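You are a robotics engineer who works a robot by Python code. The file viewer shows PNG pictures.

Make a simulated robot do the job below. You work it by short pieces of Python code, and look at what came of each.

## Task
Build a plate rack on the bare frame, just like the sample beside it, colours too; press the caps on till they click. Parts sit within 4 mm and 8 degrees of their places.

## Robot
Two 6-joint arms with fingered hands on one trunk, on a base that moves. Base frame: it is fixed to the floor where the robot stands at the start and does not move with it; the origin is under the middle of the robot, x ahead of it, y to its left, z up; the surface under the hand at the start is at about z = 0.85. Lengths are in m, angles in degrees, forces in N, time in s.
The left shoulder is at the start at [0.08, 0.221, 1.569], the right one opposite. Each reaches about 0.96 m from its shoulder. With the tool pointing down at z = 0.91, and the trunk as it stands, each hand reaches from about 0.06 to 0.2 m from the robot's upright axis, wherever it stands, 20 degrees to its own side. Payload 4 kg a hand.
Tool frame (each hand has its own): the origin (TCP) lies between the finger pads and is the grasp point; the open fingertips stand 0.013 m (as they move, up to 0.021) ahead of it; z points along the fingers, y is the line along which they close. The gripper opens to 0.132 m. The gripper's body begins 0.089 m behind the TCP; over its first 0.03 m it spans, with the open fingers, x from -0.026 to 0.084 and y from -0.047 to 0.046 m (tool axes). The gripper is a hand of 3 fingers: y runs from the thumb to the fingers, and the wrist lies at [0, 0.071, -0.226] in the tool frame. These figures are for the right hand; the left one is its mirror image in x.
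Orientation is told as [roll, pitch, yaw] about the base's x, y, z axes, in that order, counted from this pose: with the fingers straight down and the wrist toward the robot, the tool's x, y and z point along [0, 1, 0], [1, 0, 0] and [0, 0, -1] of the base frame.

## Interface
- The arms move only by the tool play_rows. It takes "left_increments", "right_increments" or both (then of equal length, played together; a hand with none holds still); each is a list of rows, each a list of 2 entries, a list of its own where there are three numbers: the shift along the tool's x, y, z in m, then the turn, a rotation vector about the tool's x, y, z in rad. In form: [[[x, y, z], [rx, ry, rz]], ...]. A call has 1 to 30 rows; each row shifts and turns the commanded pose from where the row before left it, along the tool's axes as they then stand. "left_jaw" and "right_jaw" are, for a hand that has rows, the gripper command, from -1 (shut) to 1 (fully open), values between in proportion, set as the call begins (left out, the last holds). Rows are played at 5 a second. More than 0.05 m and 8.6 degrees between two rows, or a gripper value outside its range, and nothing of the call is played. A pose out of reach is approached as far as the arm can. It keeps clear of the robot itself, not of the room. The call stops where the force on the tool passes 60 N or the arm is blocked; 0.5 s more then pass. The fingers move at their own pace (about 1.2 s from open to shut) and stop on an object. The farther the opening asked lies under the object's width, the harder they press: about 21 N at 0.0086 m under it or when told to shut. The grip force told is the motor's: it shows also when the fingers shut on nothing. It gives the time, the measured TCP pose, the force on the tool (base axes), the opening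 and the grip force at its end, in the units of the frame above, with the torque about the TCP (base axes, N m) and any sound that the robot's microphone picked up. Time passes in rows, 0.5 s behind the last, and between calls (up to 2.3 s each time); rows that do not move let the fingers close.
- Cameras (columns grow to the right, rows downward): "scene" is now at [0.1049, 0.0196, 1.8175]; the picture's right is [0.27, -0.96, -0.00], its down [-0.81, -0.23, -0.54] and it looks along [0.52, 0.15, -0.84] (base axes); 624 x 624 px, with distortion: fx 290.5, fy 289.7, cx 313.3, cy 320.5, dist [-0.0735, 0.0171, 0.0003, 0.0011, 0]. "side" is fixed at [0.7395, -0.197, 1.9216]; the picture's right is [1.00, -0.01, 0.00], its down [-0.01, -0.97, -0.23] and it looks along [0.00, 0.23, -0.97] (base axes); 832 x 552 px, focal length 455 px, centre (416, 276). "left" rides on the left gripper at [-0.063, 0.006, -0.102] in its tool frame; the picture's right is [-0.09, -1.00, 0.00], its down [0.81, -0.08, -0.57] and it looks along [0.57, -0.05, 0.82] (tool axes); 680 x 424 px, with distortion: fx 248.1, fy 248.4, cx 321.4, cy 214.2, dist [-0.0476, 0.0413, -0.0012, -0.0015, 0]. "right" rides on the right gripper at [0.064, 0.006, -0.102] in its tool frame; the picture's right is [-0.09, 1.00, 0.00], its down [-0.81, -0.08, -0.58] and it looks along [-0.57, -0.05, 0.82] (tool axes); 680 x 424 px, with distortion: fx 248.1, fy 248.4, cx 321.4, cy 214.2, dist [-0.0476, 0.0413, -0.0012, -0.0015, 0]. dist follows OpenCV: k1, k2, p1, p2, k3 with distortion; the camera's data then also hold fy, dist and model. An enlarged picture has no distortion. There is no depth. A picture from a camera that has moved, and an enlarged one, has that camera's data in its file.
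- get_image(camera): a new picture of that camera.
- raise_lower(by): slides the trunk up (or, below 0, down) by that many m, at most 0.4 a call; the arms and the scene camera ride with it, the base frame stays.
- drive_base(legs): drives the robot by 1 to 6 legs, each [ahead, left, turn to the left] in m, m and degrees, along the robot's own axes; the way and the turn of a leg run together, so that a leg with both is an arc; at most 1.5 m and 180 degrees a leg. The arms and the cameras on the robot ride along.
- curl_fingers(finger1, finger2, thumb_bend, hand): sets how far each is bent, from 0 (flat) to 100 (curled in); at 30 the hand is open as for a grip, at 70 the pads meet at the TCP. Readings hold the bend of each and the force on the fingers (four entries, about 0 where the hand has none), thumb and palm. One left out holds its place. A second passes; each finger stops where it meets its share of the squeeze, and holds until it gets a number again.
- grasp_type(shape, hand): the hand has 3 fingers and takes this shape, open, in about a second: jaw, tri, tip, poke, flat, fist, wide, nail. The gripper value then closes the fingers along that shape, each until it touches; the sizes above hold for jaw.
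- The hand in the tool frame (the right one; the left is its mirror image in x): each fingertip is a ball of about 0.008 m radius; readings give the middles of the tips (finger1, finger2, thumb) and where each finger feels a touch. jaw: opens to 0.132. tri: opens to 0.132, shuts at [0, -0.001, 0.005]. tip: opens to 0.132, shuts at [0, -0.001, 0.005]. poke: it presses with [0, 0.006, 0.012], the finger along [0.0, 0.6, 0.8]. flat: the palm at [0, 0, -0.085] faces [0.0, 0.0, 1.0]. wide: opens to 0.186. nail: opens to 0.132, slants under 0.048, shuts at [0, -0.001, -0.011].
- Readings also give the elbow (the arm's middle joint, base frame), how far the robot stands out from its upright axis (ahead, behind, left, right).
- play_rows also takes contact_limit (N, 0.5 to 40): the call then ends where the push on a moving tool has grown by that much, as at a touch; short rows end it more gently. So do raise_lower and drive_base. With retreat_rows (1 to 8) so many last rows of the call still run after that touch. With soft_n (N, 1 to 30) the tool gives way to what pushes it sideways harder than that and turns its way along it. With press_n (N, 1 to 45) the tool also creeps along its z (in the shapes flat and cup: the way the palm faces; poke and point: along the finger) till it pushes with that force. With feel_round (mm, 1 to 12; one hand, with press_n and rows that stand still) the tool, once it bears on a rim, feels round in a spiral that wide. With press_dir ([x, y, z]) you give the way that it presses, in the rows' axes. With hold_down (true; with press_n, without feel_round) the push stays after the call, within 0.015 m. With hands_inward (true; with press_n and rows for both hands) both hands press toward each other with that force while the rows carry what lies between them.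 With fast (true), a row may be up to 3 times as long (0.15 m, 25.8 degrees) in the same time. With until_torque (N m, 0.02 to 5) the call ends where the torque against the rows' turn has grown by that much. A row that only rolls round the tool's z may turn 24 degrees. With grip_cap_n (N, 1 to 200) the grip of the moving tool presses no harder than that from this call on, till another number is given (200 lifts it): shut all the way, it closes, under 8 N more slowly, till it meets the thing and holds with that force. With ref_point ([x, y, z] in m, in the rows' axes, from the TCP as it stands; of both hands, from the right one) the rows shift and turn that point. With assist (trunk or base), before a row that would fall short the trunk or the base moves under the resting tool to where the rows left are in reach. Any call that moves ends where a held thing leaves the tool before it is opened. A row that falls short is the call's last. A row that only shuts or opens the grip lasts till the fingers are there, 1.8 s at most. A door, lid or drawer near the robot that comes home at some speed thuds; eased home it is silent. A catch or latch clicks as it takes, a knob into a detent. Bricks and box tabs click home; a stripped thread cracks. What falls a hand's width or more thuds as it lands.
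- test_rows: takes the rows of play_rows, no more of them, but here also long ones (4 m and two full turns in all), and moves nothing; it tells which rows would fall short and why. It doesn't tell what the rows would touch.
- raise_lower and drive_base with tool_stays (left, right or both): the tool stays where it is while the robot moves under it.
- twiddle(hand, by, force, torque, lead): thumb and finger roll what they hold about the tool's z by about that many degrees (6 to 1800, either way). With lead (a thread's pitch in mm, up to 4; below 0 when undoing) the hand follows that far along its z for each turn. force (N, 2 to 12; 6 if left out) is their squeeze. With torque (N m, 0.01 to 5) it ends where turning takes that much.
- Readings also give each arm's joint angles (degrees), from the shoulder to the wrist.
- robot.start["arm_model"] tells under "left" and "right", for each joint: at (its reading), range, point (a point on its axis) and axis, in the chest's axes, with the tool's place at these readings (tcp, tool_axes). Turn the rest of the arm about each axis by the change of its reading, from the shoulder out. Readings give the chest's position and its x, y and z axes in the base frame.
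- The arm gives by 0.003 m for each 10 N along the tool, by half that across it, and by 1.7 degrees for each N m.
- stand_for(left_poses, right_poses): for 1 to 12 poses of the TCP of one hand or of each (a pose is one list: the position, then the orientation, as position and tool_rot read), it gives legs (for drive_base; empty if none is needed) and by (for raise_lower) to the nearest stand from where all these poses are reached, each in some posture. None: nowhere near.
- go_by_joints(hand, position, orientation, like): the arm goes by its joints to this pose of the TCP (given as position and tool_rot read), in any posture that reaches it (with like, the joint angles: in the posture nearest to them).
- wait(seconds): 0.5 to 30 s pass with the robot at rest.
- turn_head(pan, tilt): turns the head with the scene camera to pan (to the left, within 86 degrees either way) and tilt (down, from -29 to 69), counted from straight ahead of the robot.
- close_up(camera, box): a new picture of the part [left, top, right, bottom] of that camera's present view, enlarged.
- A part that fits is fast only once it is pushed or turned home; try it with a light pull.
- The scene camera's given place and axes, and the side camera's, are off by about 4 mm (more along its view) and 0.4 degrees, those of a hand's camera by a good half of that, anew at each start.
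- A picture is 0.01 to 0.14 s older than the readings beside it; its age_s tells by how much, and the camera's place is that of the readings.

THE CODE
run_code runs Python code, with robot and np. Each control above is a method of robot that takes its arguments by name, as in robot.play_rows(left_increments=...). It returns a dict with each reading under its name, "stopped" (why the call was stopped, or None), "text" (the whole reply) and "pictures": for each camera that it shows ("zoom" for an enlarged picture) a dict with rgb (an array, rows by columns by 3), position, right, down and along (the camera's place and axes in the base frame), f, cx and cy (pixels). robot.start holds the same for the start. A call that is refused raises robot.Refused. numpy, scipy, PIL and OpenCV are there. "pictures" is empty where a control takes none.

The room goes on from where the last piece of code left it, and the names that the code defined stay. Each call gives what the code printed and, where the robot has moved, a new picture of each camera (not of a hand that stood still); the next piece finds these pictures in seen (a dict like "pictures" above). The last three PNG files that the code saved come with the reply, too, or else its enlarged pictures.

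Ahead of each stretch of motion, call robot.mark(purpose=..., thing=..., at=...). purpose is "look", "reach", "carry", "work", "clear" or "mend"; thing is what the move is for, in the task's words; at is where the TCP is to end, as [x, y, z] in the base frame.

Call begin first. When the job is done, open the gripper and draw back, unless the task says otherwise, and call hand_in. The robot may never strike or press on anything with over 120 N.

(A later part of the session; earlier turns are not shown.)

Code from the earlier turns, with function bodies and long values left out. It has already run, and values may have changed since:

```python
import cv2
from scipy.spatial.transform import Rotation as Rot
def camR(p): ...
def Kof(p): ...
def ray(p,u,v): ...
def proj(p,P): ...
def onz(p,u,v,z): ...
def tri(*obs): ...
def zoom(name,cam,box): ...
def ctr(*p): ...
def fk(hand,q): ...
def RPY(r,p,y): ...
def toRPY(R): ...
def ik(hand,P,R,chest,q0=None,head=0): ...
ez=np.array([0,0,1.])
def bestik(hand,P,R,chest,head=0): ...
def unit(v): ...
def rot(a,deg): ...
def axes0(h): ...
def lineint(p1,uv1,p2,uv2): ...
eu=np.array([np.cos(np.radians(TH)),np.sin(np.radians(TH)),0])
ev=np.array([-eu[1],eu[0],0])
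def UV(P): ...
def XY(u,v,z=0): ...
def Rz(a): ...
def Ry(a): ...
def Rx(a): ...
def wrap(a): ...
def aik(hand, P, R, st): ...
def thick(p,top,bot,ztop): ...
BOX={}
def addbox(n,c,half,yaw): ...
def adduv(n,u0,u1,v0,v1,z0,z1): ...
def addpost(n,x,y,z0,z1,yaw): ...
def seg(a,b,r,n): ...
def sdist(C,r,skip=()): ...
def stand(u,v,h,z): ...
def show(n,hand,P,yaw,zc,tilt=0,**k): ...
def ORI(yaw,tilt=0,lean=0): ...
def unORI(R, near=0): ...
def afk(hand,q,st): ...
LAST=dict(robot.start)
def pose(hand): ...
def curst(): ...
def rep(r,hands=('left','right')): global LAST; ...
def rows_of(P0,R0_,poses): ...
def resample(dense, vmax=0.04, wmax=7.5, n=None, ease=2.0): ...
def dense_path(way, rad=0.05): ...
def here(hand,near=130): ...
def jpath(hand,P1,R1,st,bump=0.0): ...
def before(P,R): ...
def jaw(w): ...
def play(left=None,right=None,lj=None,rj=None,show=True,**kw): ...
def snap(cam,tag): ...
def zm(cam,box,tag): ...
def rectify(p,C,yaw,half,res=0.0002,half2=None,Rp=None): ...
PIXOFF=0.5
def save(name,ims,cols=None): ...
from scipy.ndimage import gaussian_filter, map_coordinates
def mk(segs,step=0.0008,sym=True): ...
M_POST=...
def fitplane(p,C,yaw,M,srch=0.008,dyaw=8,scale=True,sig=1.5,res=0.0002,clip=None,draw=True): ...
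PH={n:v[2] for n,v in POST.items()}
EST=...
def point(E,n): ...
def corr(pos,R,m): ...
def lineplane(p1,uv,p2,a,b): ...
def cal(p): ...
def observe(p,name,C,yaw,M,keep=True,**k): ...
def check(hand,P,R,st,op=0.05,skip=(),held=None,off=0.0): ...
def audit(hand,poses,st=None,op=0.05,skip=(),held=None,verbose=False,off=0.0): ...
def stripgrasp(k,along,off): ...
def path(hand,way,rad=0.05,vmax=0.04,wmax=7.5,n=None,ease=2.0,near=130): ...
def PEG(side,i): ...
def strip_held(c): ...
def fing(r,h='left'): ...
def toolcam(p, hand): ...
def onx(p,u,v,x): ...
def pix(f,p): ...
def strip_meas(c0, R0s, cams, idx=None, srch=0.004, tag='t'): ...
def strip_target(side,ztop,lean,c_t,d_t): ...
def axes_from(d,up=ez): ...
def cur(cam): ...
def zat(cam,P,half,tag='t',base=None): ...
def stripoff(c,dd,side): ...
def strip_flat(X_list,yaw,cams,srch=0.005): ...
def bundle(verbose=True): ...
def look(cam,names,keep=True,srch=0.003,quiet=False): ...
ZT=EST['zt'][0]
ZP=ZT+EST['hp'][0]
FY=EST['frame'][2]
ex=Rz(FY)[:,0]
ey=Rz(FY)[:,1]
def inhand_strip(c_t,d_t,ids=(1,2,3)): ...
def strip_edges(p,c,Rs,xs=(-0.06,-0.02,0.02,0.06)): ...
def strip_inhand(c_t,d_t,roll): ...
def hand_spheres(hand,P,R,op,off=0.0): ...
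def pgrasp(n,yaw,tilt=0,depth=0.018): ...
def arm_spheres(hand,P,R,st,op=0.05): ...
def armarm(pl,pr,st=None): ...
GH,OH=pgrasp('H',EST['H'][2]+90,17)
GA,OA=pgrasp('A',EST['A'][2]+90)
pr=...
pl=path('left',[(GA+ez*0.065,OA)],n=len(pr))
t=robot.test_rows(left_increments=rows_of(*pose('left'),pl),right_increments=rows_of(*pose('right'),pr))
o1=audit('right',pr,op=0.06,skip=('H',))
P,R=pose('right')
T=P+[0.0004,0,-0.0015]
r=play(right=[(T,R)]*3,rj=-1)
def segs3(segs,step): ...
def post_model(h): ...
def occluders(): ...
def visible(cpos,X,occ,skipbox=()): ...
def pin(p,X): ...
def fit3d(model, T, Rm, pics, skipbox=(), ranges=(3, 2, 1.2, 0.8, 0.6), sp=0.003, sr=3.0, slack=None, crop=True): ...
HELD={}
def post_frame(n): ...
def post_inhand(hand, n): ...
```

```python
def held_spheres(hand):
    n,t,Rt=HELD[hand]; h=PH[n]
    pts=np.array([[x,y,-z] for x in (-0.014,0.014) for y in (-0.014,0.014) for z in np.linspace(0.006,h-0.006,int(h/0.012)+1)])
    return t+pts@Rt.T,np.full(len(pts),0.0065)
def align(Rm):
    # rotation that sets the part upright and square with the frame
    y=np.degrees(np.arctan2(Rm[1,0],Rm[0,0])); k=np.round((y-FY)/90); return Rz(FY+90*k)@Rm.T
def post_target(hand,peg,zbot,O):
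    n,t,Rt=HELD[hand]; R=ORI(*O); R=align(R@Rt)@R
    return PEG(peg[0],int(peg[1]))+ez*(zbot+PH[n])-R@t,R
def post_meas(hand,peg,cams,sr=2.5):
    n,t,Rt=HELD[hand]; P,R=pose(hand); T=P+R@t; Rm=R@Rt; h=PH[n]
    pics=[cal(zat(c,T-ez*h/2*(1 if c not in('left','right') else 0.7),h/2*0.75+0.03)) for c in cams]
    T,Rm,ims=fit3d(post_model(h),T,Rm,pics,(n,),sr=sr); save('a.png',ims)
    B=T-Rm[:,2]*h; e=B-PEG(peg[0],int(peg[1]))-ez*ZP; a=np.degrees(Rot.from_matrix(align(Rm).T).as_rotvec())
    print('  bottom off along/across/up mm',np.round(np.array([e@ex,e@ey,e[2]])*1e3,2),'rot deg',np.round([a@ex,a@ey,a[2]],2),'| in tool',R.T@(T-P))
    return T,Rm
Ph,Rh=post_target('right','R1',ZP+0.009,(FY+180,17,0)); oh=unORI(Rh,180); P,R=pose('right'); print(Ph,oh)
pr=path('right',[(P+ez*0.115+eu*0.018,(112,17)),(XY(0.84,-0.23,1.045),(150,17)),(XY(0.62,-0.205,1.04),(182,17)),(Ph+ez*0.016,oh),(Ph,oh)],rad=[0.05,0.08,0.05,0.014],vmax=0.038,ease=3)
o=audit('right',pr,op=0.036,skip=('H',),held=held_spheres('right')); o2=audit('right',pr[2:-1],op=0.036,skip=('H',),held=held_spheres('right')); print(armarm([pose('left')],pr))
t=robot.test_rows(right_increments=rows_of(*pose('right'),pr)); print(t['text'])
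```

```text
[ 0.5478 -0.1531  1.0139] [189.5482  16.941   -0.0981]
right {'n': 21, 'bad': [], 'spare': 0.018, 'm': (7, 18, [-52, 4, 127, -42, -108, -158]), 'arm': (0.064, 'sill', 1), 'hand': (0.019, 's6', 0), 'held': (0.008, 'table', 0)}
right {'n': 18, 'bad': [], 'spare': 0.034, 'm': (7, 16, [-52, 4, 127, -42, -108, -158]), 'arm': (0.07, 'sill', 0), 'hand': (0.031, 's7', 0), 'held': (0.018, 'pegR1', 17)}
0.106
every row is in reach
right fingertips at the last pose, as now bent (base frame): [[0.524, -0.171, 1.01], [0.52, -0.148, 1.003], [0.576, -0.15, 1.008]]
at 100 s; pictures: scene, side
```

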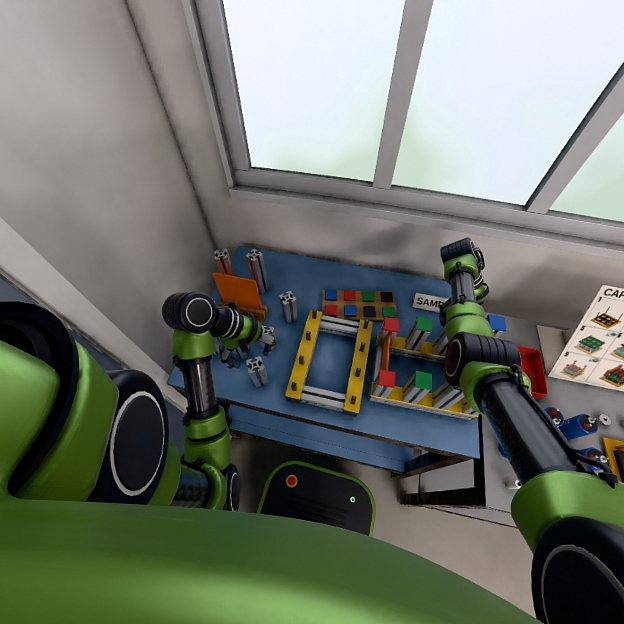

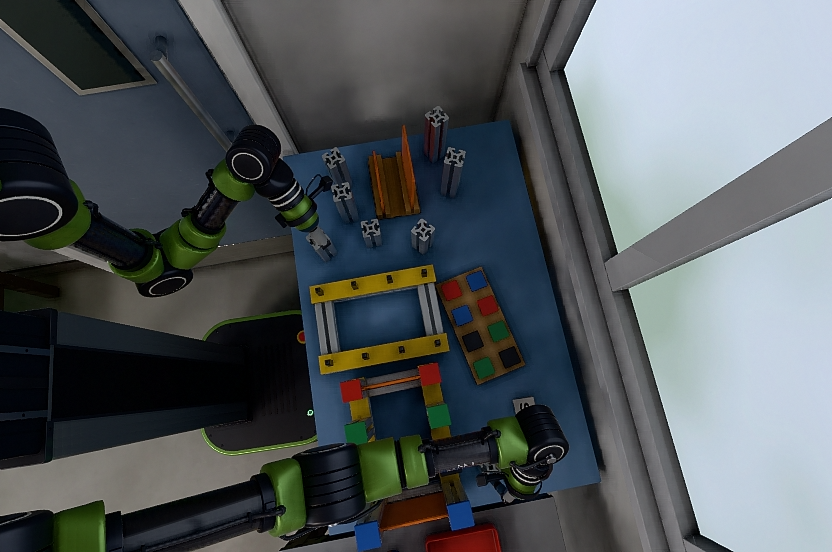

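```python
robot.mark(purpose='carry',thing='short post to the right rail, near peg',at=(Ph-ez*0.049).tolist())
r=play(right=pr); fing(r,'right')
T,Rm=post_meas('right','R1',['right','side','scene'])
```

```text
t 105.9 stopped: None | base [0.194, -0.1808, 7.3] chest z 1.4202
  right [ 0.5494 -0.1527  1.014 ] ori [189.59  17.5   -0.31] F [-0.6, -0.2, -0.4] M [-0.01, -0.03, 0.02] w 0.0355 g 20.7 q [-53.3, 1.0, 0.0, 127.7, -42.1, -106.5, -155.7]
  extra {'right_touch': [[0.0116, 0.0185, 0.0052], [-0.0117, 0.0189, 0.0041], [-0.0001, -0.0213, 0.0035]], "right joints allow a turn about the tool's z of": [20.0, -20.0], 'stops so far': 1}
  bend [60.0, 60.0, 59.0] ff [9.1, 9.9, 0.0, 0.0, 21.4, 0.0] tips [[0.0122, 0.0247, 0.0052], [-0.0121, 0.0241, 0.0051], [0.0001, -0.025, 0.0026]] touch [[0.0116, 0.0185, 0.0052], [-0.0117, 0.0189, 0.0041], [-0.0001, -0.0213, 0.0035]]
  fit n [144, 160, 15] median mm 0.06 shifts [[-0.6, 0.9, 0.5], [0.0, -0.0, -0.0], [-0.0, 0.0, -0.0]]
  bottom off along/across/up mm [ 2.97 -0.36  9.4 ] rot deg [-0.47 -0.84  0.35] | in tool [ 0.005  -0.0006 -0.0138]
at 106 s; pictures: scene, right, side, a.png
```

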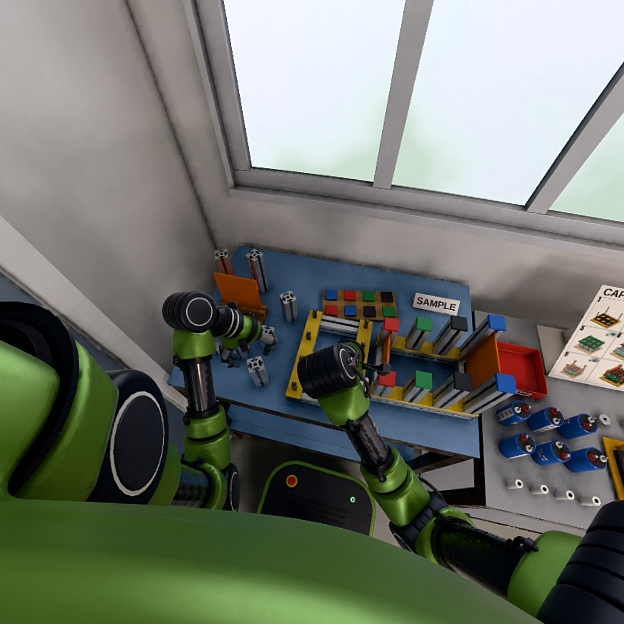

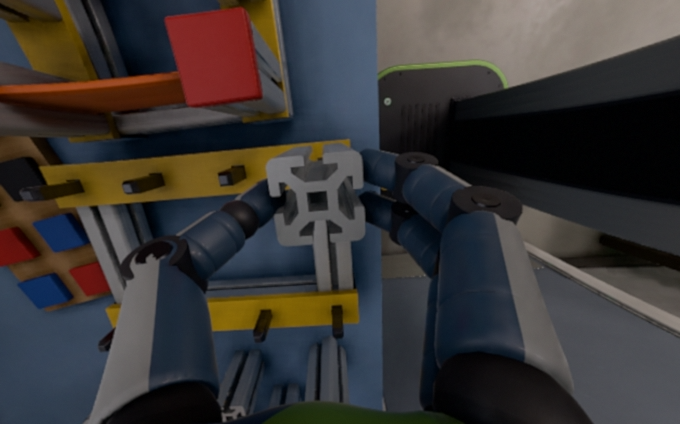

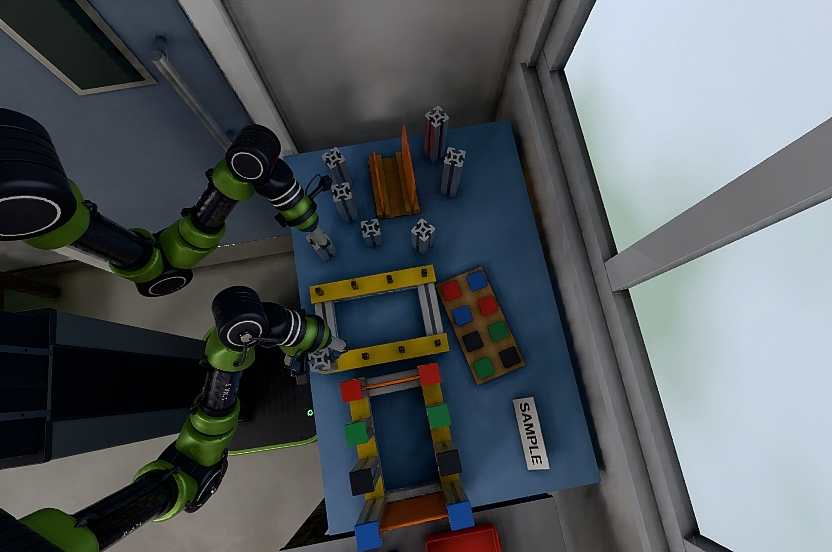

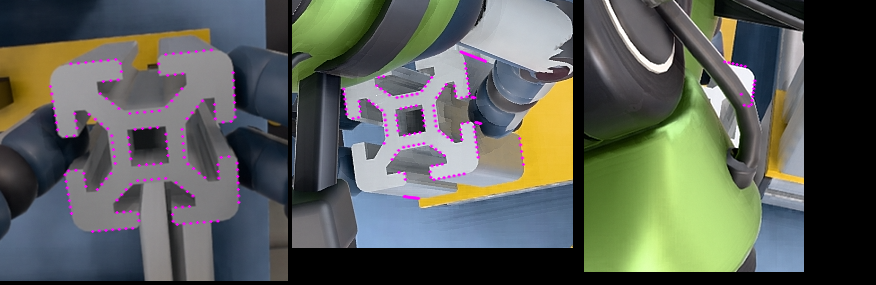

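```python
def post_down(hand,peg,T,Rm,limit=8,bias=(0,0)):
    n=HELD[hand][0]; h=PH[n]; P,R=pose(hand); dR=align(Rm); B=T-Rm[:,2]*h
    Bt=PEG(peg[0],int(peg[1]))+ez*B[2]+ex*bias[0]+ey*bias[1]; P1=Bt+dR@(P-B); R1=dR@R
    gap=B[2]-ZP; tot=B[2]-(ZT+0.048)
    ds=[min(0.001,gap*0.2),gap*0.5,gap+0.001,gap+0.004,gap+0.007]+list(np.arange(gap+0.012,tot-0.003,0.005))+[tot-0.001,tot+0.002,tot+0.0045,tot+0.007]
    r=play(**{hand:[(P1-ez*d,R1) for d in ds]},contact_limit=limit); print('  went down %.1f of %.1f mm'%((P-pose(hand)[0])[2]*1e3,tot*1e3))
    return r
r=post_down('right','R1',T,Rm); fing(r,'right')
T,Rm=post_meas('right','R1',['right','side'])
```

```text
t 109.0 stopped: stopped in row 13 (right hand): the force on the tool changed by as much as was asked; the commanded pose now lies on the row's line, as far along as the tool got | base [0.1941, -0.1808, 7.3] chest z 1.42
  right [ 0.5462 -0.1526  0.9689] ori [189.17  16.9   -0.94] F [1.0, 1.0, -0.3] M [0.0, -0.04, 0.0] w 0.0359 g 20.7 q [-53.0, -2.6, 0.0, 123.5, -40.2, -101.1, -149.9]
  extra {'right_touch': [[0.0124, 0.0196, 0.0049], [-0.0119, 0.0189, 0.0051], [-0.0001, -0.0209, 0.0032]], "right joints allow a turn about the tool's z of": [30.0, -20.0], 'stops so far': 1, 'stopped in row 13 (right hand)': "the force on the tool changed by as much as was asked; the commanded pose now lies on the row's line, as far along as the tool got"}
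  went down 45.1 of 49.5 mm
  bend [60.0, 60.0, 59.0] ff [10.2, 9.9, 0.0, 0.1, 24.9, 0.0] tips [[0.0125, 0.0237, 0.0055], [-0.0118, 0.0242, 0.0055], [-0.0006, -0.0262, 0.0033]] touch [[0.0124, 0.0196, 0.0049], [-0.0119, 0.0189, 0.0051], [-0.0001, -0.0209, 0.0032]]
  fit n [141, 149] median mm 0.07 shifts [[-1.3, 0.9, 0.3], [0.1, -0.0, -0.0]]
  bottom off along/across/up mm [ -0.31  -0.23 -36.18] rot deg [ 0.09 -0.07 -0.19] | in tool [ 0.0059 -0.0014 -0.0131]
at 109 s; pictures: scene, right, side, a.png
```

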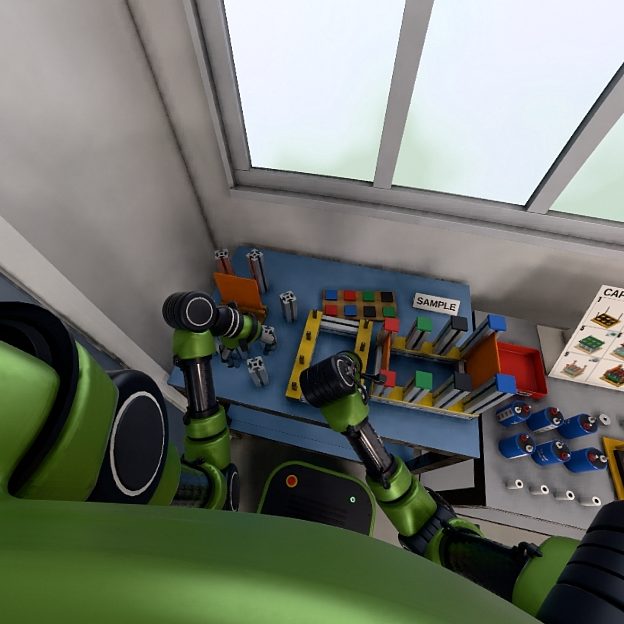

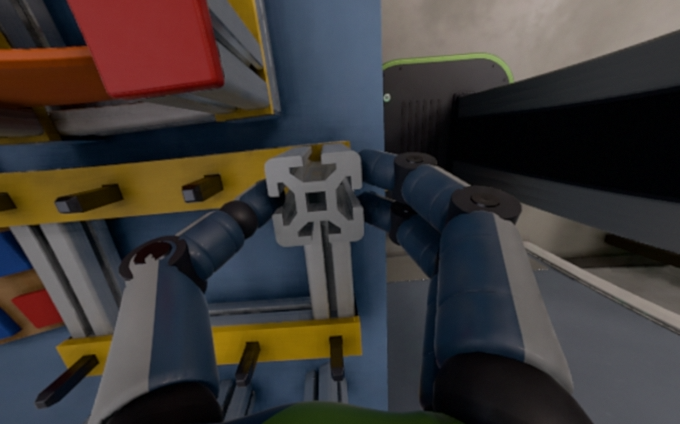

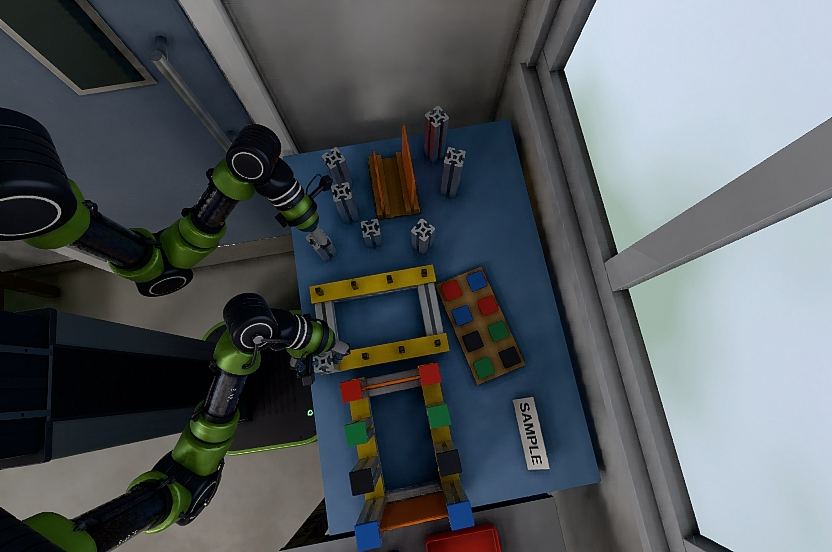

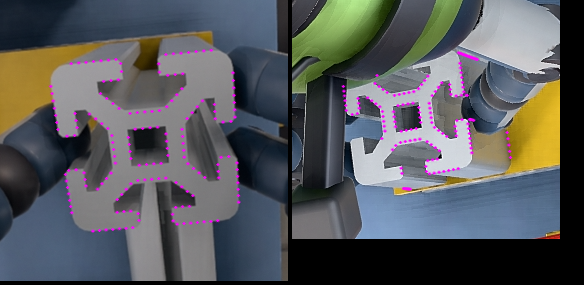

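```python
P,R=pose('right')
robot.mark(purpose='work',thing='press the short post home',at=(P-ez*0.003).tolist())
r=play(right=[(P,R)]*4,press_n=12,press_dir=(R.T@-ez).tolist()); print('  moved',pose('right')[0]-P)
T,Rm=post_meas('right','R1',['right','side'])
```

```text
t 110.0 stopped: None | base [0.194, -0.1808, 7.3] chest z 1.4186
  right [ 0.5461 -0.1532  0.9678] ori [189.15  16.9   -0.52] F [2.1, 1.2, 11.6] M [-0.01, -0.04, 0.02] w 0.036 g 21.2 q [-53.1, -2.7, 0.0, 123.4, -40.2, -100.7, -149.7]
  extra {'left_mean force': [0.01, -0.18, 0.09], 'right_mean force': [1.87, 1.62, 7.9], 'right_touch': [[0.0119, 0.0188, 0.0051], [-0.0113, 0.0191, 0.0055], [0.0002, -0.0207, 0.003]], "right joints allow a turn about the tool's z of": [30.0, -20.0], 'stops so far': 1}
  moved [-0.0001 -0.0006 -0.0011]
  fit n [142, 152] median mm 0.07 shifts [[-1.5, 1.7, 0.4], [0.1, -0.1, -0.0]]
  bottom off along/across/up mm [ -0.48  -0.19 -37.27] rot deg [-0.06 -0.12 -0.23] | in tool [ 0.0051 -0.0014 -0.0133]
at 110 s; pictures: scene, side, a.png
```

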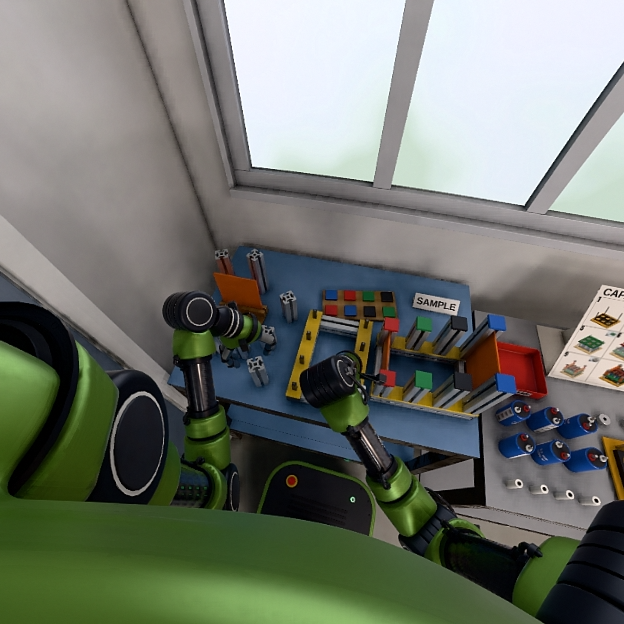

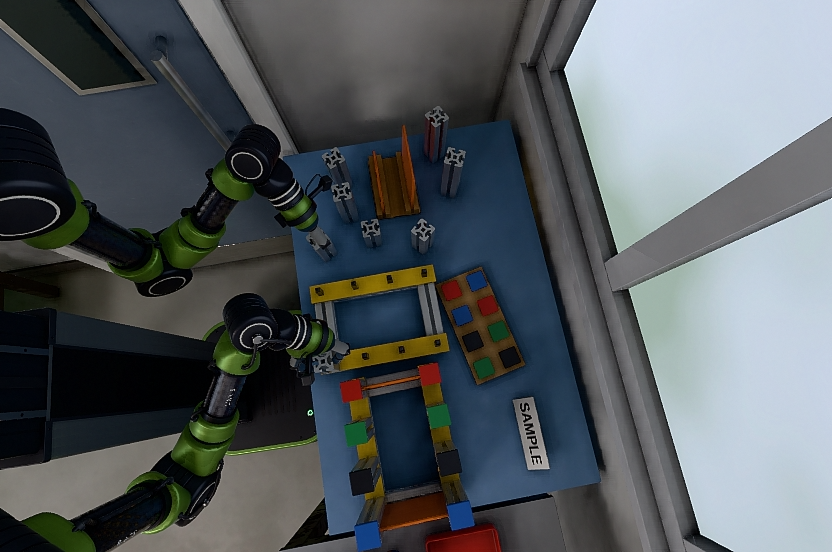

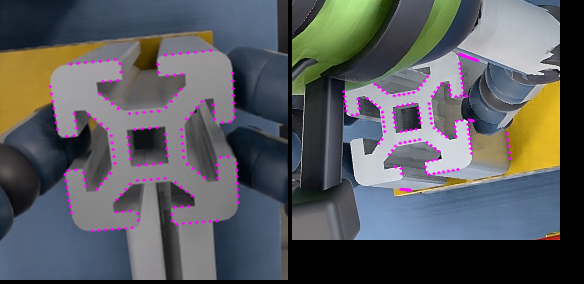

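```python
def placed(hand,peg):
    n=HELD[hand][0]; X=PEG(peg[0],int(peg[1])); BOX.pop(n,None); BOX.pop('peg'+peg,None); addpost('P'+peg,X[0],X[1],ZT+0.048,ZT+0.048+PH[n],FY)
def letgo(hand,w=0.056,up=0.04):
    P,R=pose(hand); robot.mark(purpose='clear',thing='post on its peg',at=(P+ez*up).tolist())
    return play(**{hand:[(P+ez*0.002,R),(P+ez*0.004,R),(P+ez*up*0.45,R),(P+ez*up,R)],hand[0]+'j':jaw(w)})
placed('right','R1'); r=letgo('right',up=0.045)
robot.mark(purpose='reach',thing='11 cm post',at=GA.tolist())
r=rep(robot.raise_lower(by=0.13,tool_stays='left'))
pr=path('right',[(XY(0.64,-0.50,1.18),(150,10))],vmax=0.04,near=180)
pl=path('left',[(GA,OA)],n=len(pr))
o1=audit('right',pr); o2=audit('left',pl,op=0.06,skip=('A',))
def go(left=None,right=None,**kw):
    a={}
    if left is not None: a['left_increments']=rows_of(*pose('left'),left)
    if right is not None: a['right_increments']=rows_of(*pose('right'),right)
    t=robot.test_rows(**a)
    if 'every row' not in t['text']: print('NOT PLAYED',t['text']); raise SystemExit
    return play(left=left,right=right,**kw)
r=go(left=pl,right=pr)
def pre_close(hand,n,G,keep=True):
    X=point(EST,n); p=cal(zat(hand,X,0.04)); f=observe(p,n,X,EST[n][2],M_POST,keep,srch=0.005,dyaw=3); save('a.png',f['im'])
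    Xa=p['position']+(f['X']-p['position'])/f['s']*1.003; e=G+(Xa-X)-pose(hand)[0]; print('  grasp error mm',np.round(e*1e3,1)); return e
e=pre_close('left','A',GA)
```

```text
t 111.4 stopped: None | base [0.194, -0.1809, 7.3] chest z 1.4204
  right [ 0.546  -0.1554  1.0076] ori [189.3   16.8   -1.04] F [0.2, 0.7, 0.4] M [0.05, 0.02, 0.02] w 0.0568 g 0.1 q [-53.0, 0.1, 0.0, 127.7, -41.2, -106.3, -154.5]
  extra {"right joints allow a turn about the tool's z of": [20.0, -20.0], 'stops so far': 1}
t 113.9 stopped: None | base [0.194, -0.1808, 7.3] chest z 1.5501
  left [0.5213 0.1169 1.0131] ori [130.4   0.2   0.1] F [-0.5, 0.0, -0.5] M [0.01, 0.01, 0.02] w 0.0594 g 0.0 q [21.0, -18.0, 0.0, 123.8, 39.3, -94.8, 109.3]
  right [ 0.547  -0.1548  1.1376] ori [189.3   16.8   -1.04] F [-0.3, -0.1, 0.7] M [-0.02, 0.01, 0.0] w 0.0568 g 0.0 q [-53.0, 0.1, 0.0, 127.5, -41.2, -106.2, -154.5]
  extra {'stops so far': 1}
right {'n': 10, 'bad': [], 'spare': 0.321, 'm': (9, 0, [-51, 0, 128, -41, -106, -155]), 'arm': (0.177, 's2', 9), 'hand': (0.096, 's3', 9)}
left {'n': 10, 'bad': [], 'spare': 0.263, 'm': (21, 0, [21, -18, 123, 39, -94, 109]), 'arm': (0.15, 'D', 9), 'hand': (0.052, 'D', 9)}
t 116.4 stopped: None | base [0.194, -0.1808, 7.3] chest z 1.5501
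  left [0.5228 0.1155 0.9493] ori [130.4   0.2   0.1] F [0.2, 0.1, 0.3] M [0.0, -0.02, -0.02] w 0.0594 g 0.1 q [20.5, -18.6, 0.0, 113.7, 39.2, -86.1, 102.8]
  right [ 0.7072 -0.3938  1.1798] ori [150.12   9.6   -0.1 ] F [0.5, -1.3, 0.0] M [0.04, 0.0, -0.01] w 0.0568 g 0.1 q [-2.6, 9.2, 0.0, 126.2, -31.7, -104.5, -160.3]
  extra {"left joints allow a turn about the tool's z of": [40.0, -50.0], "right joints allow a turn about the tool's z of": [30.0, -10.0], 'stops so far': 1}
A left [0.5236 0.1159 0.9613] yaw 40.58 s 0.997 sc 5.50  grasp error mm [ 0.5  0.2 -1.7]
at 116 s; pictures: scene, right, left, side, a.png
```

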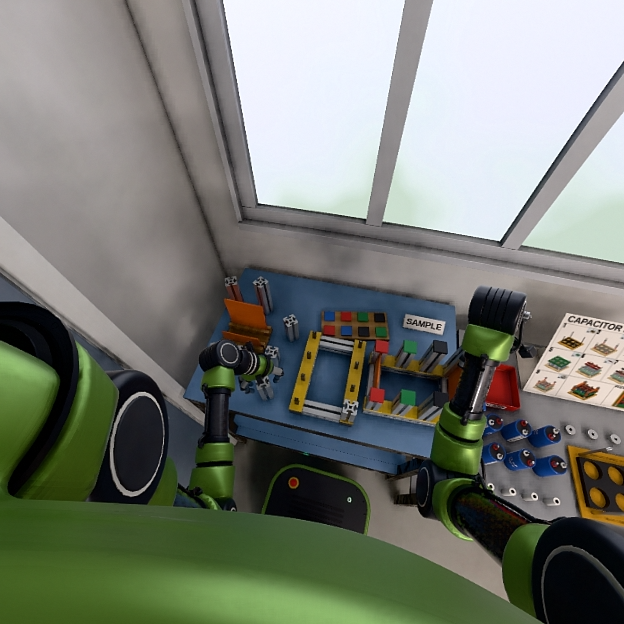

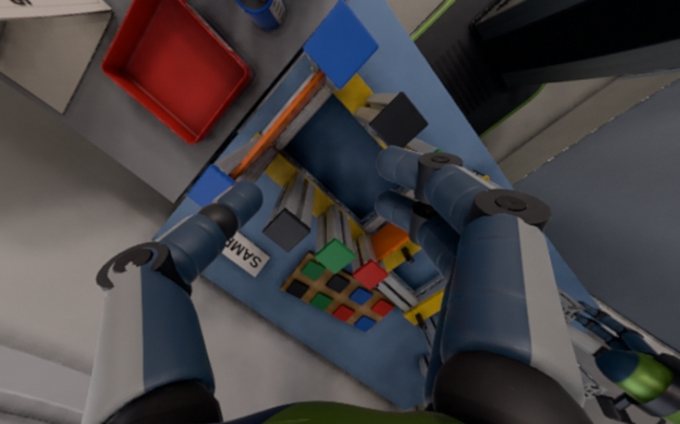

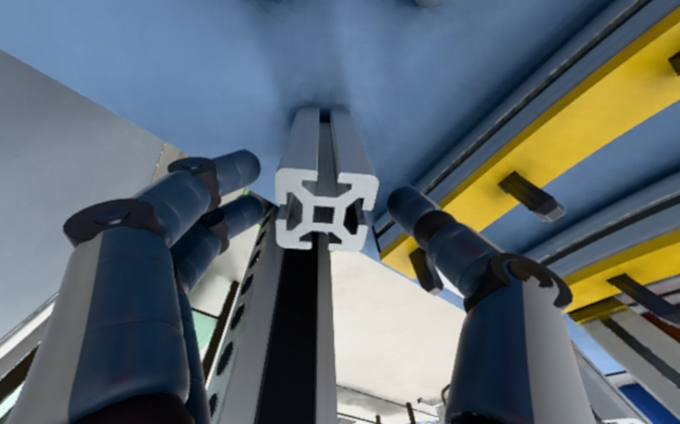

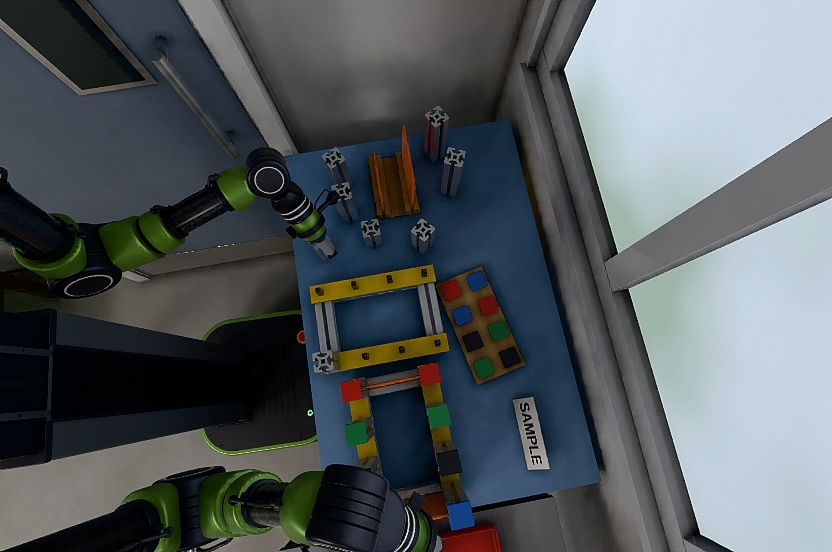

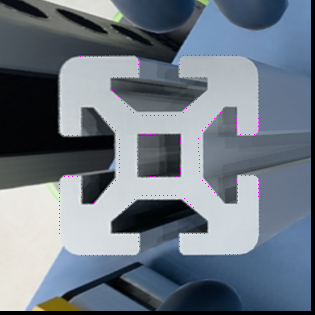

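```python
def standing(peg,h,cams=('side','scene')):
    X=PEG(peg[0],int(peg[1]))+ez*(ZT+0.048+h); ob=[];ys=[]
    for c in cams:
        p=cal(zat(c,X,0.035)); f=fitplane(p,X,FY,M_POST,srch=0.004,dyaw=3); ob.append(pix(f,p)); ys.append(f['yaw'])
    Y,e=tri(*ob); d=Y-X; print(peg,'top off along/across/up mm',np.round(np.array([d@ex,d@ey,d[2]])*1e3,1),'yaw',np.round(np.array(ys)-FY,1),e); return Y
standing('R1',0.08)
def grip(hand,n,e):
    P,R=pose(hand); e=np.array([e[0],e[1],np.clip(e[2],-0.003,0.001)])
    r=play(**{hand:[(P+e,R)]*5,hand[0]+'j':-1}); fing(r,hand); post_inhand(hand,n)
def carry_post(hand,peg,way,rad=0.05,O=None):
    n=HELD[hand][0]; Ph,Rh=post_target(hand,peg,ZP+0.009,O or (FY+90,0,0)); oh=unORI(Rh,100)
    pl=path(hand,way(pose(hand)[0],Ph)+[(Ph+ez*0.016,oh),(Ph,oh)],rad=rad,vmax=0.038,ease=3)
    o=audit(hand,pl[1:-2],op=0.036,skip=(n,),held=held_spheres(hand))
    if o['hand'][0]<0.004 or o['arm'][0]<0.005 or o['held'][0]<0.006: print('NOT PLAYED'); raise SystemExit
    robot.mark(purpose='carry',thing='%d cm post to its peg'%round(PH[n]*100),at=(Ph-ez*0.049).tolist())
    r=go(**{hand:pl}); return post_meas(hand,peg,[hand,'side','scene'])
grip('left','A',e)
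T,Rm=carry_post('left','R2',lambda P,Ph:[(P+ez*0.112,(122,))],rad=[0.04,0.016])
```

```text
R1 top off along/across/up mm [-0.4 -0.3  3.1] yaw [-0.4 -0.4] [0.0, 0.0]
t 118.0 stopped: None | base [0.194, -0.1808, 7.3] chest z 1.55
  left [0.5241 0.1142 0.9482] ori [130.4   0.2   0.1] F [0.1, 0.4, -0.4] M [-0.04, -0.04, 0.0] w 0.0338 g 21.0 q [20.5, -18.6, 0.0, 113.4, 39.1, -85.9, 102.7]
  extra {'left_mean force': [-0.45, -0.13, 0.04], 'left_touch': [[-0.0119, 0.0175, 0.0039], [0.011, 0.0167, 0.0054], [0.0002, -0.0232, 0.0026]], 'right_mean force': [0.15, -0.18, 0.01], "left joints allow a turn about the tool's z of": [40.0, -50.0], 'stops so far': 1}
  bend [62.0, 62.0, 60.0] ff [6.8, 7.1, 0.0, 0.1, 31.9, 0.0] tips [[-0.0118, 0.0233, 0.004], [0.0123, 0.0224, 0.0042], [0.0001, -0.0221, 0.002]] touch [[-0.0119, 0.0175, 0.0039], [0.011, 0.0167, 0.0054], [0.0002, -0.0232, 0.0026]]
  fit n [353] median mm 0.07 shifts [[0.0, 0.0, 0.0]]
  top in tool [-0.0002 -0.0041 -0.0132] axis tilt deg [-0.0786 -0.4314] yaw 41.44929838215101
left {'n': 10, 'bad': [], 'spare': 0.259, 'm': (11, 3, [13, -14, 128, 41, -104, 113]), 'arm': (0.168, 'handle', 0), 'hand': (0.054, 'D', 0), 'held': (0.025, 'table', 0)}
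t 121.3 stopped: None | base [0.194, -0.1808, 7.3] chest z 1.5503
  left [ 0.6257 -0.1362  1.0427] ori [98.4  0.4  0. ] F [0.4, 0.5, -2.7] M [0.0, 0.0, -0.04] w 0.0331 g 21.0 q [-24.5, 2.4, 0.0, 109.4, 35.7, -91.9, 123.2]
  extra {'left_touch': [[-0.0121, 0.0152, 0.0036], [0.0104, 0.0151, 0.0043], [-0.0002, -0.0225, 0.0034]], "left joints allow a turn about the tool's z of": [40.0, -40.0], 'stops so far': 1}
  fit n [340, 115, 305] median mm 0.07 shifts [[-0.4, -0.5, 0.2], [0.0, -0.1, -0.0], [0.0, 0.1, 0.0]]
  bottom off along/across/up mm [0.38 2.   7.99] rot deg [ 1.15 -0.24 -0.46] | in tool [-0.0008 -0.0048 -0.0146]
at 121 s; pictures: scene, left, side, a.png
```

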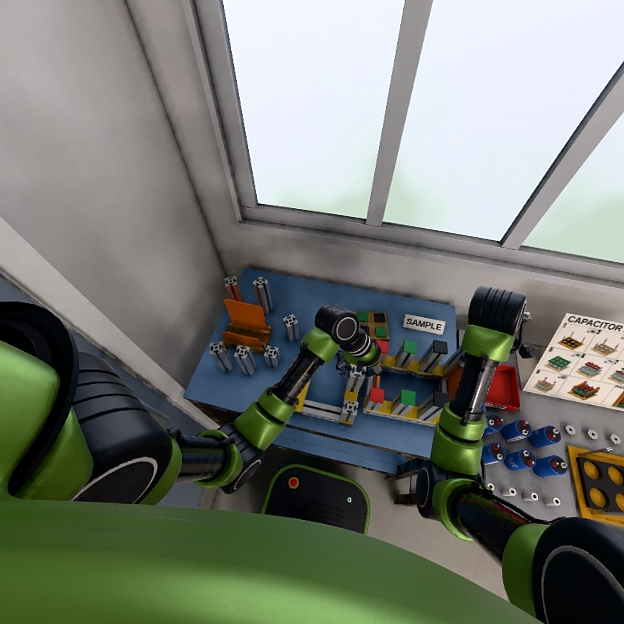

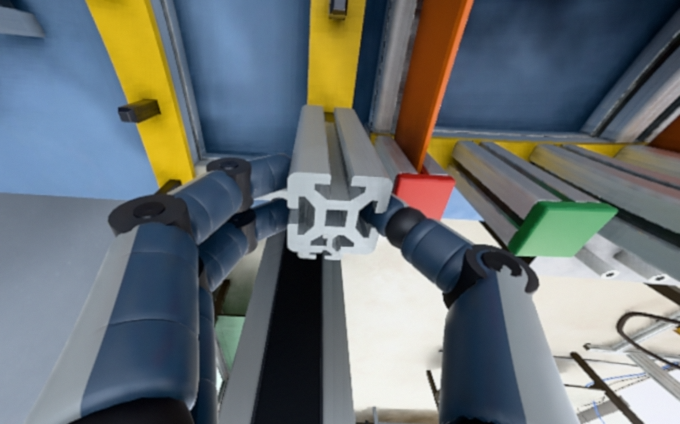

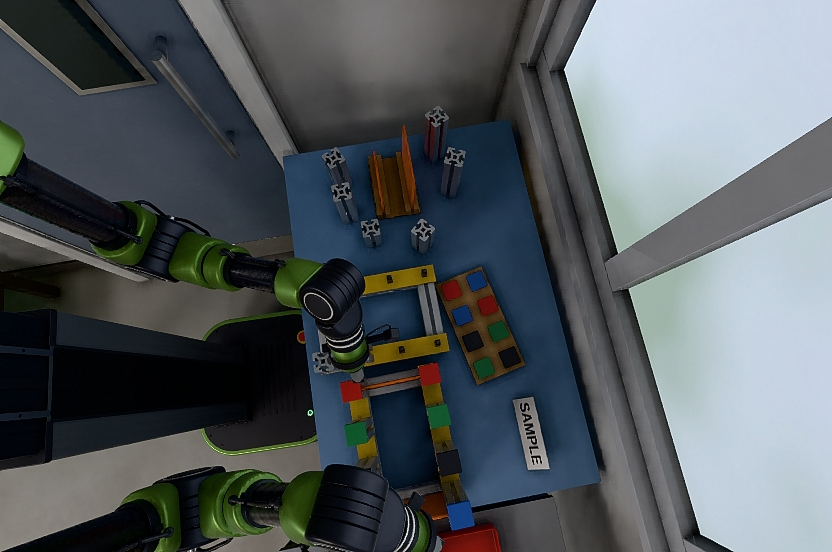

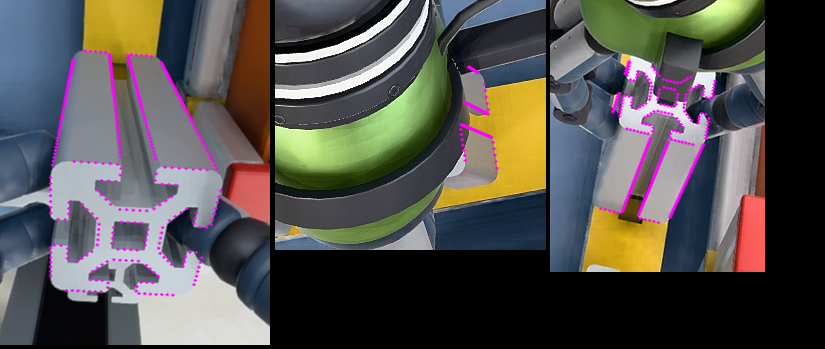

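```python
r=post_down('left','R2',T,Rm,limit=10); fing(r)
T,Rm=post_meas('left','R2',['left','side','scene'])
```

```text
t 124.8 stopped: stopped in row 15 (left hand): the force on the tool changed by as much as was asked; the commanded pose now lies on the row's line, as far along as the tool got | base [0.194, -0.1808, 7.3] chest z 1.5501
  left [ 0.6259 -0.1376  0.9976] ori [98.68  0.7   1.3 ] F [-1.7, 1.9, 0.3] M [0.05, 0.02, 0.0] w 0.033 g 20.7 q [-23.9, 0.7, 0.0, 103.4, 37.1, -85.2, 118.6]
  extra {'left_touch': [[-0.0122, 0.016, 0.0043], [0.0104, 0.0174, 0.0043], [-0.0001, -0.0229, 0.003]], "left joints allow a turn about the tool's z of": [50.0, -50.0], 'stops so far': 1, 'stopped in row 15 (left hand)': "the force on the tool changed by as much as was asked; the commanded pose now lies on the row's line, as far along as the tool got"}
  went down 45.1 of 48.1 mm
  bend [62.0, 62.0, 60.0] ff [8.8, 9.5, 0.0, 0.1, 40.2, 0.0] tips [[-0.0119, 0.0218, 0.0035], [0.0123, 0.0224, 0.0042], [0.0001, -0.0221, 0.002]] touch [[-0.0122, 0.016, 0.0043], [0.0104, 0.0174, 0.0043], [-0.0001, -0.0229, 0.003]]
  fit n [351, 13, 290] median mm 0.08 shifts [[0.3, 0.1, 0.1], [-0.0, 0.0, 0.0], [-0.0, -0.0, -0.0]]
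  bottom off along/across/up mm [ -0.04  -0.12 -37.43] rot deg [0.28 0.24 0.24] | in tool [-0.0013 -0.0042 -0.0142]
at 125 s; pictures: scene, left, side, a.png
```

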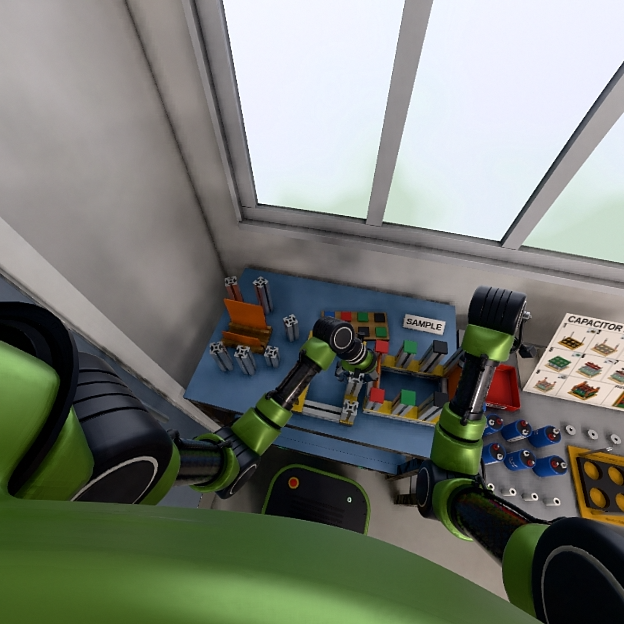

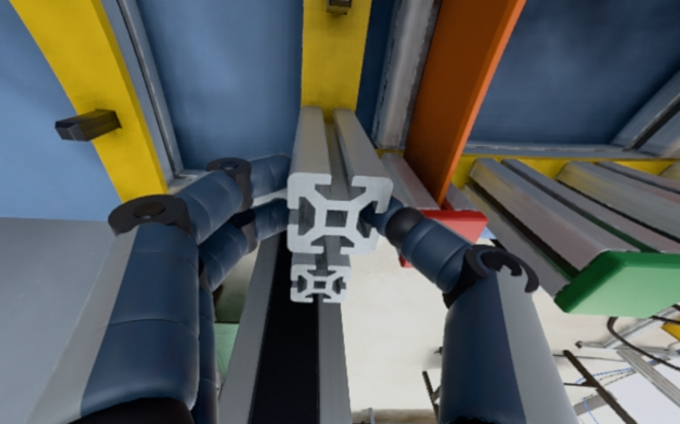

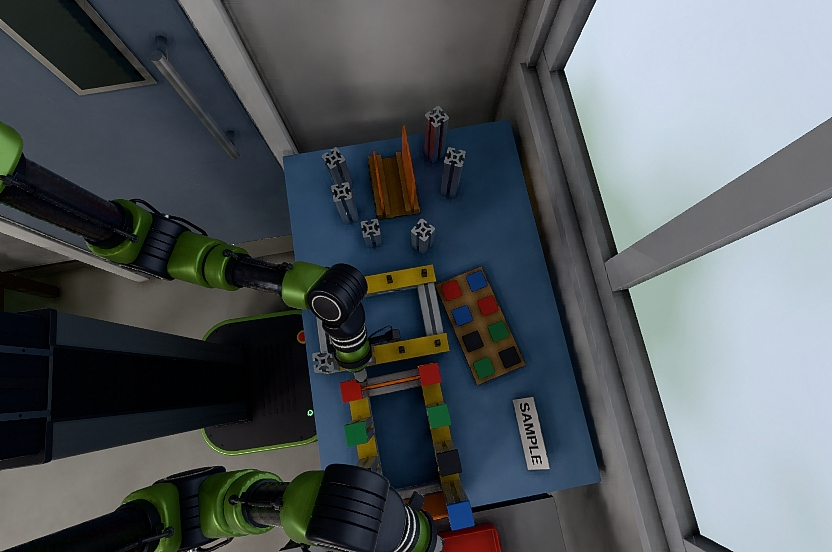

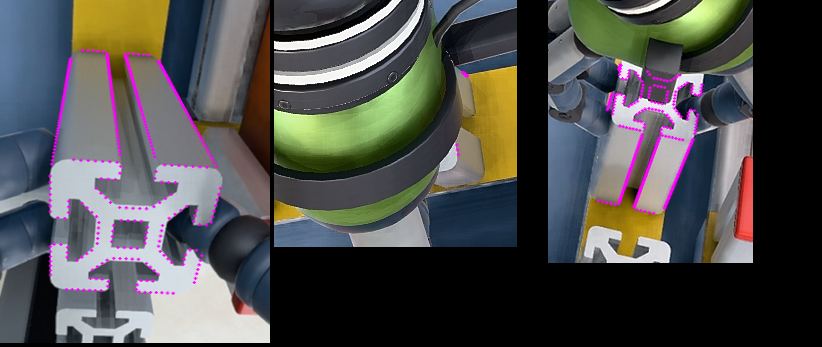

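```python
ZS=ZT+0.0503
def placed(hand,peg):
    n=HELD[hand][0]; X=PEG(peg[0],int(peg[1])); BOX.pop(n,None); BOX.pop('peg'+peg,None); addpost('P'+peg,X[0],X[1],ZS,ZS+PH[n],FY)
def reach_post(hand,n,yaw,way,rad,prev=None,w=0.06,tilt=0):
    # lets go of the last post, rises, and goes on to grip the next in one flow
    G,O=pgrasp(n,yaw,tilt); P,R=pose(hand); o0=unORI(R,130)
    pl=path(hand,[(P+ez*0.05,o0)]+way(P,G,O)+[(G+ez*0.05,O),(G,O)],rad=[0.022]+rad+[0.022],vmax=0.04,ease=2.5)
    pl=[(P+ez*0.002,R),(P+ez*0.002,R)]+pl
    o=audit(hand,pl[4:],op=w,skip=(n,))
    if o['hand'][0]<0.004 or o['arm'][0]<0.005: print('NOT PLAYED'); audit(hand,pl[4:],op=w,skip=(n,),verbose=True); raise SystemExit
    robot.mark(purpose='clear',thing='post on its peg',at=(P+ez*0.02).tolist())
    rows=rows_of(P,R,pl); t=robot.test_rows(**{hand+'_increments':rows})
    if 'every row' not in t['text']: print('NOT PLAYED',t['text']); raise SystemExit
    robot.mark(purpose='reach',thing='%d cm post'%round(PH[n]*100),at=G.tolist())
    r=play(**{hand:pl,hand[0]+'j':jaw(w)}); return pre_close(hand,n,G)
placed('left','R2')
e=reach_post('left','D',EST['D'][2]+180,lambda P,G,O:[(XY(0.62,0.03,1.06),(165,))],[0.08])
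standing('R2',0.11)
a=cal(zat('side',PEG('R',4)+ez*0.9,0.05)); b=cal(zat('scene',PEG('R',4)+ez*0.9,0.05)); save('b.png',a['rgb']); save('c.png',b['rgb'])
```

```text
left {'n': 15, 'bad': [], 'spare': 0.256, 'm': (11, 12, [22, -11, 118, 12, -68, 161]), 'arm': (0.16, 'handle', 12), 'hand': (0.025, 'PR2', 0)}
t 129.2 stopped: None | base [0.194, -0.1808, 7.3] chest z 1.5505
  left [0.5765 0.2108 0.9779] ori [191.7   0.    0.1] F [0.7, 0.0, -0.4] M [0.03, -0.02, 0.03] w 0.0601 g 0.0 q [22.4, -12.6, 0.0, 113.6, 13.0, -62.8, 159.9]
  extra {"left joints allow a turn about the tool's z of": [90.0, 0.0], 'stops so far': 1}
D left [0.5784 0.2107 0.9912] yaw 11.52 s 0.995 sc 6.01  grasp error mm [ 2.1 -0.5 -0.6]
R2 top off along/across/up mm [ 0.4 -1.4  3.4] yaw [0.1 0. ] [0.0001, 0.0001]
at 129 s; pictures: scene, left, side, a.png, b.png, c.png
```

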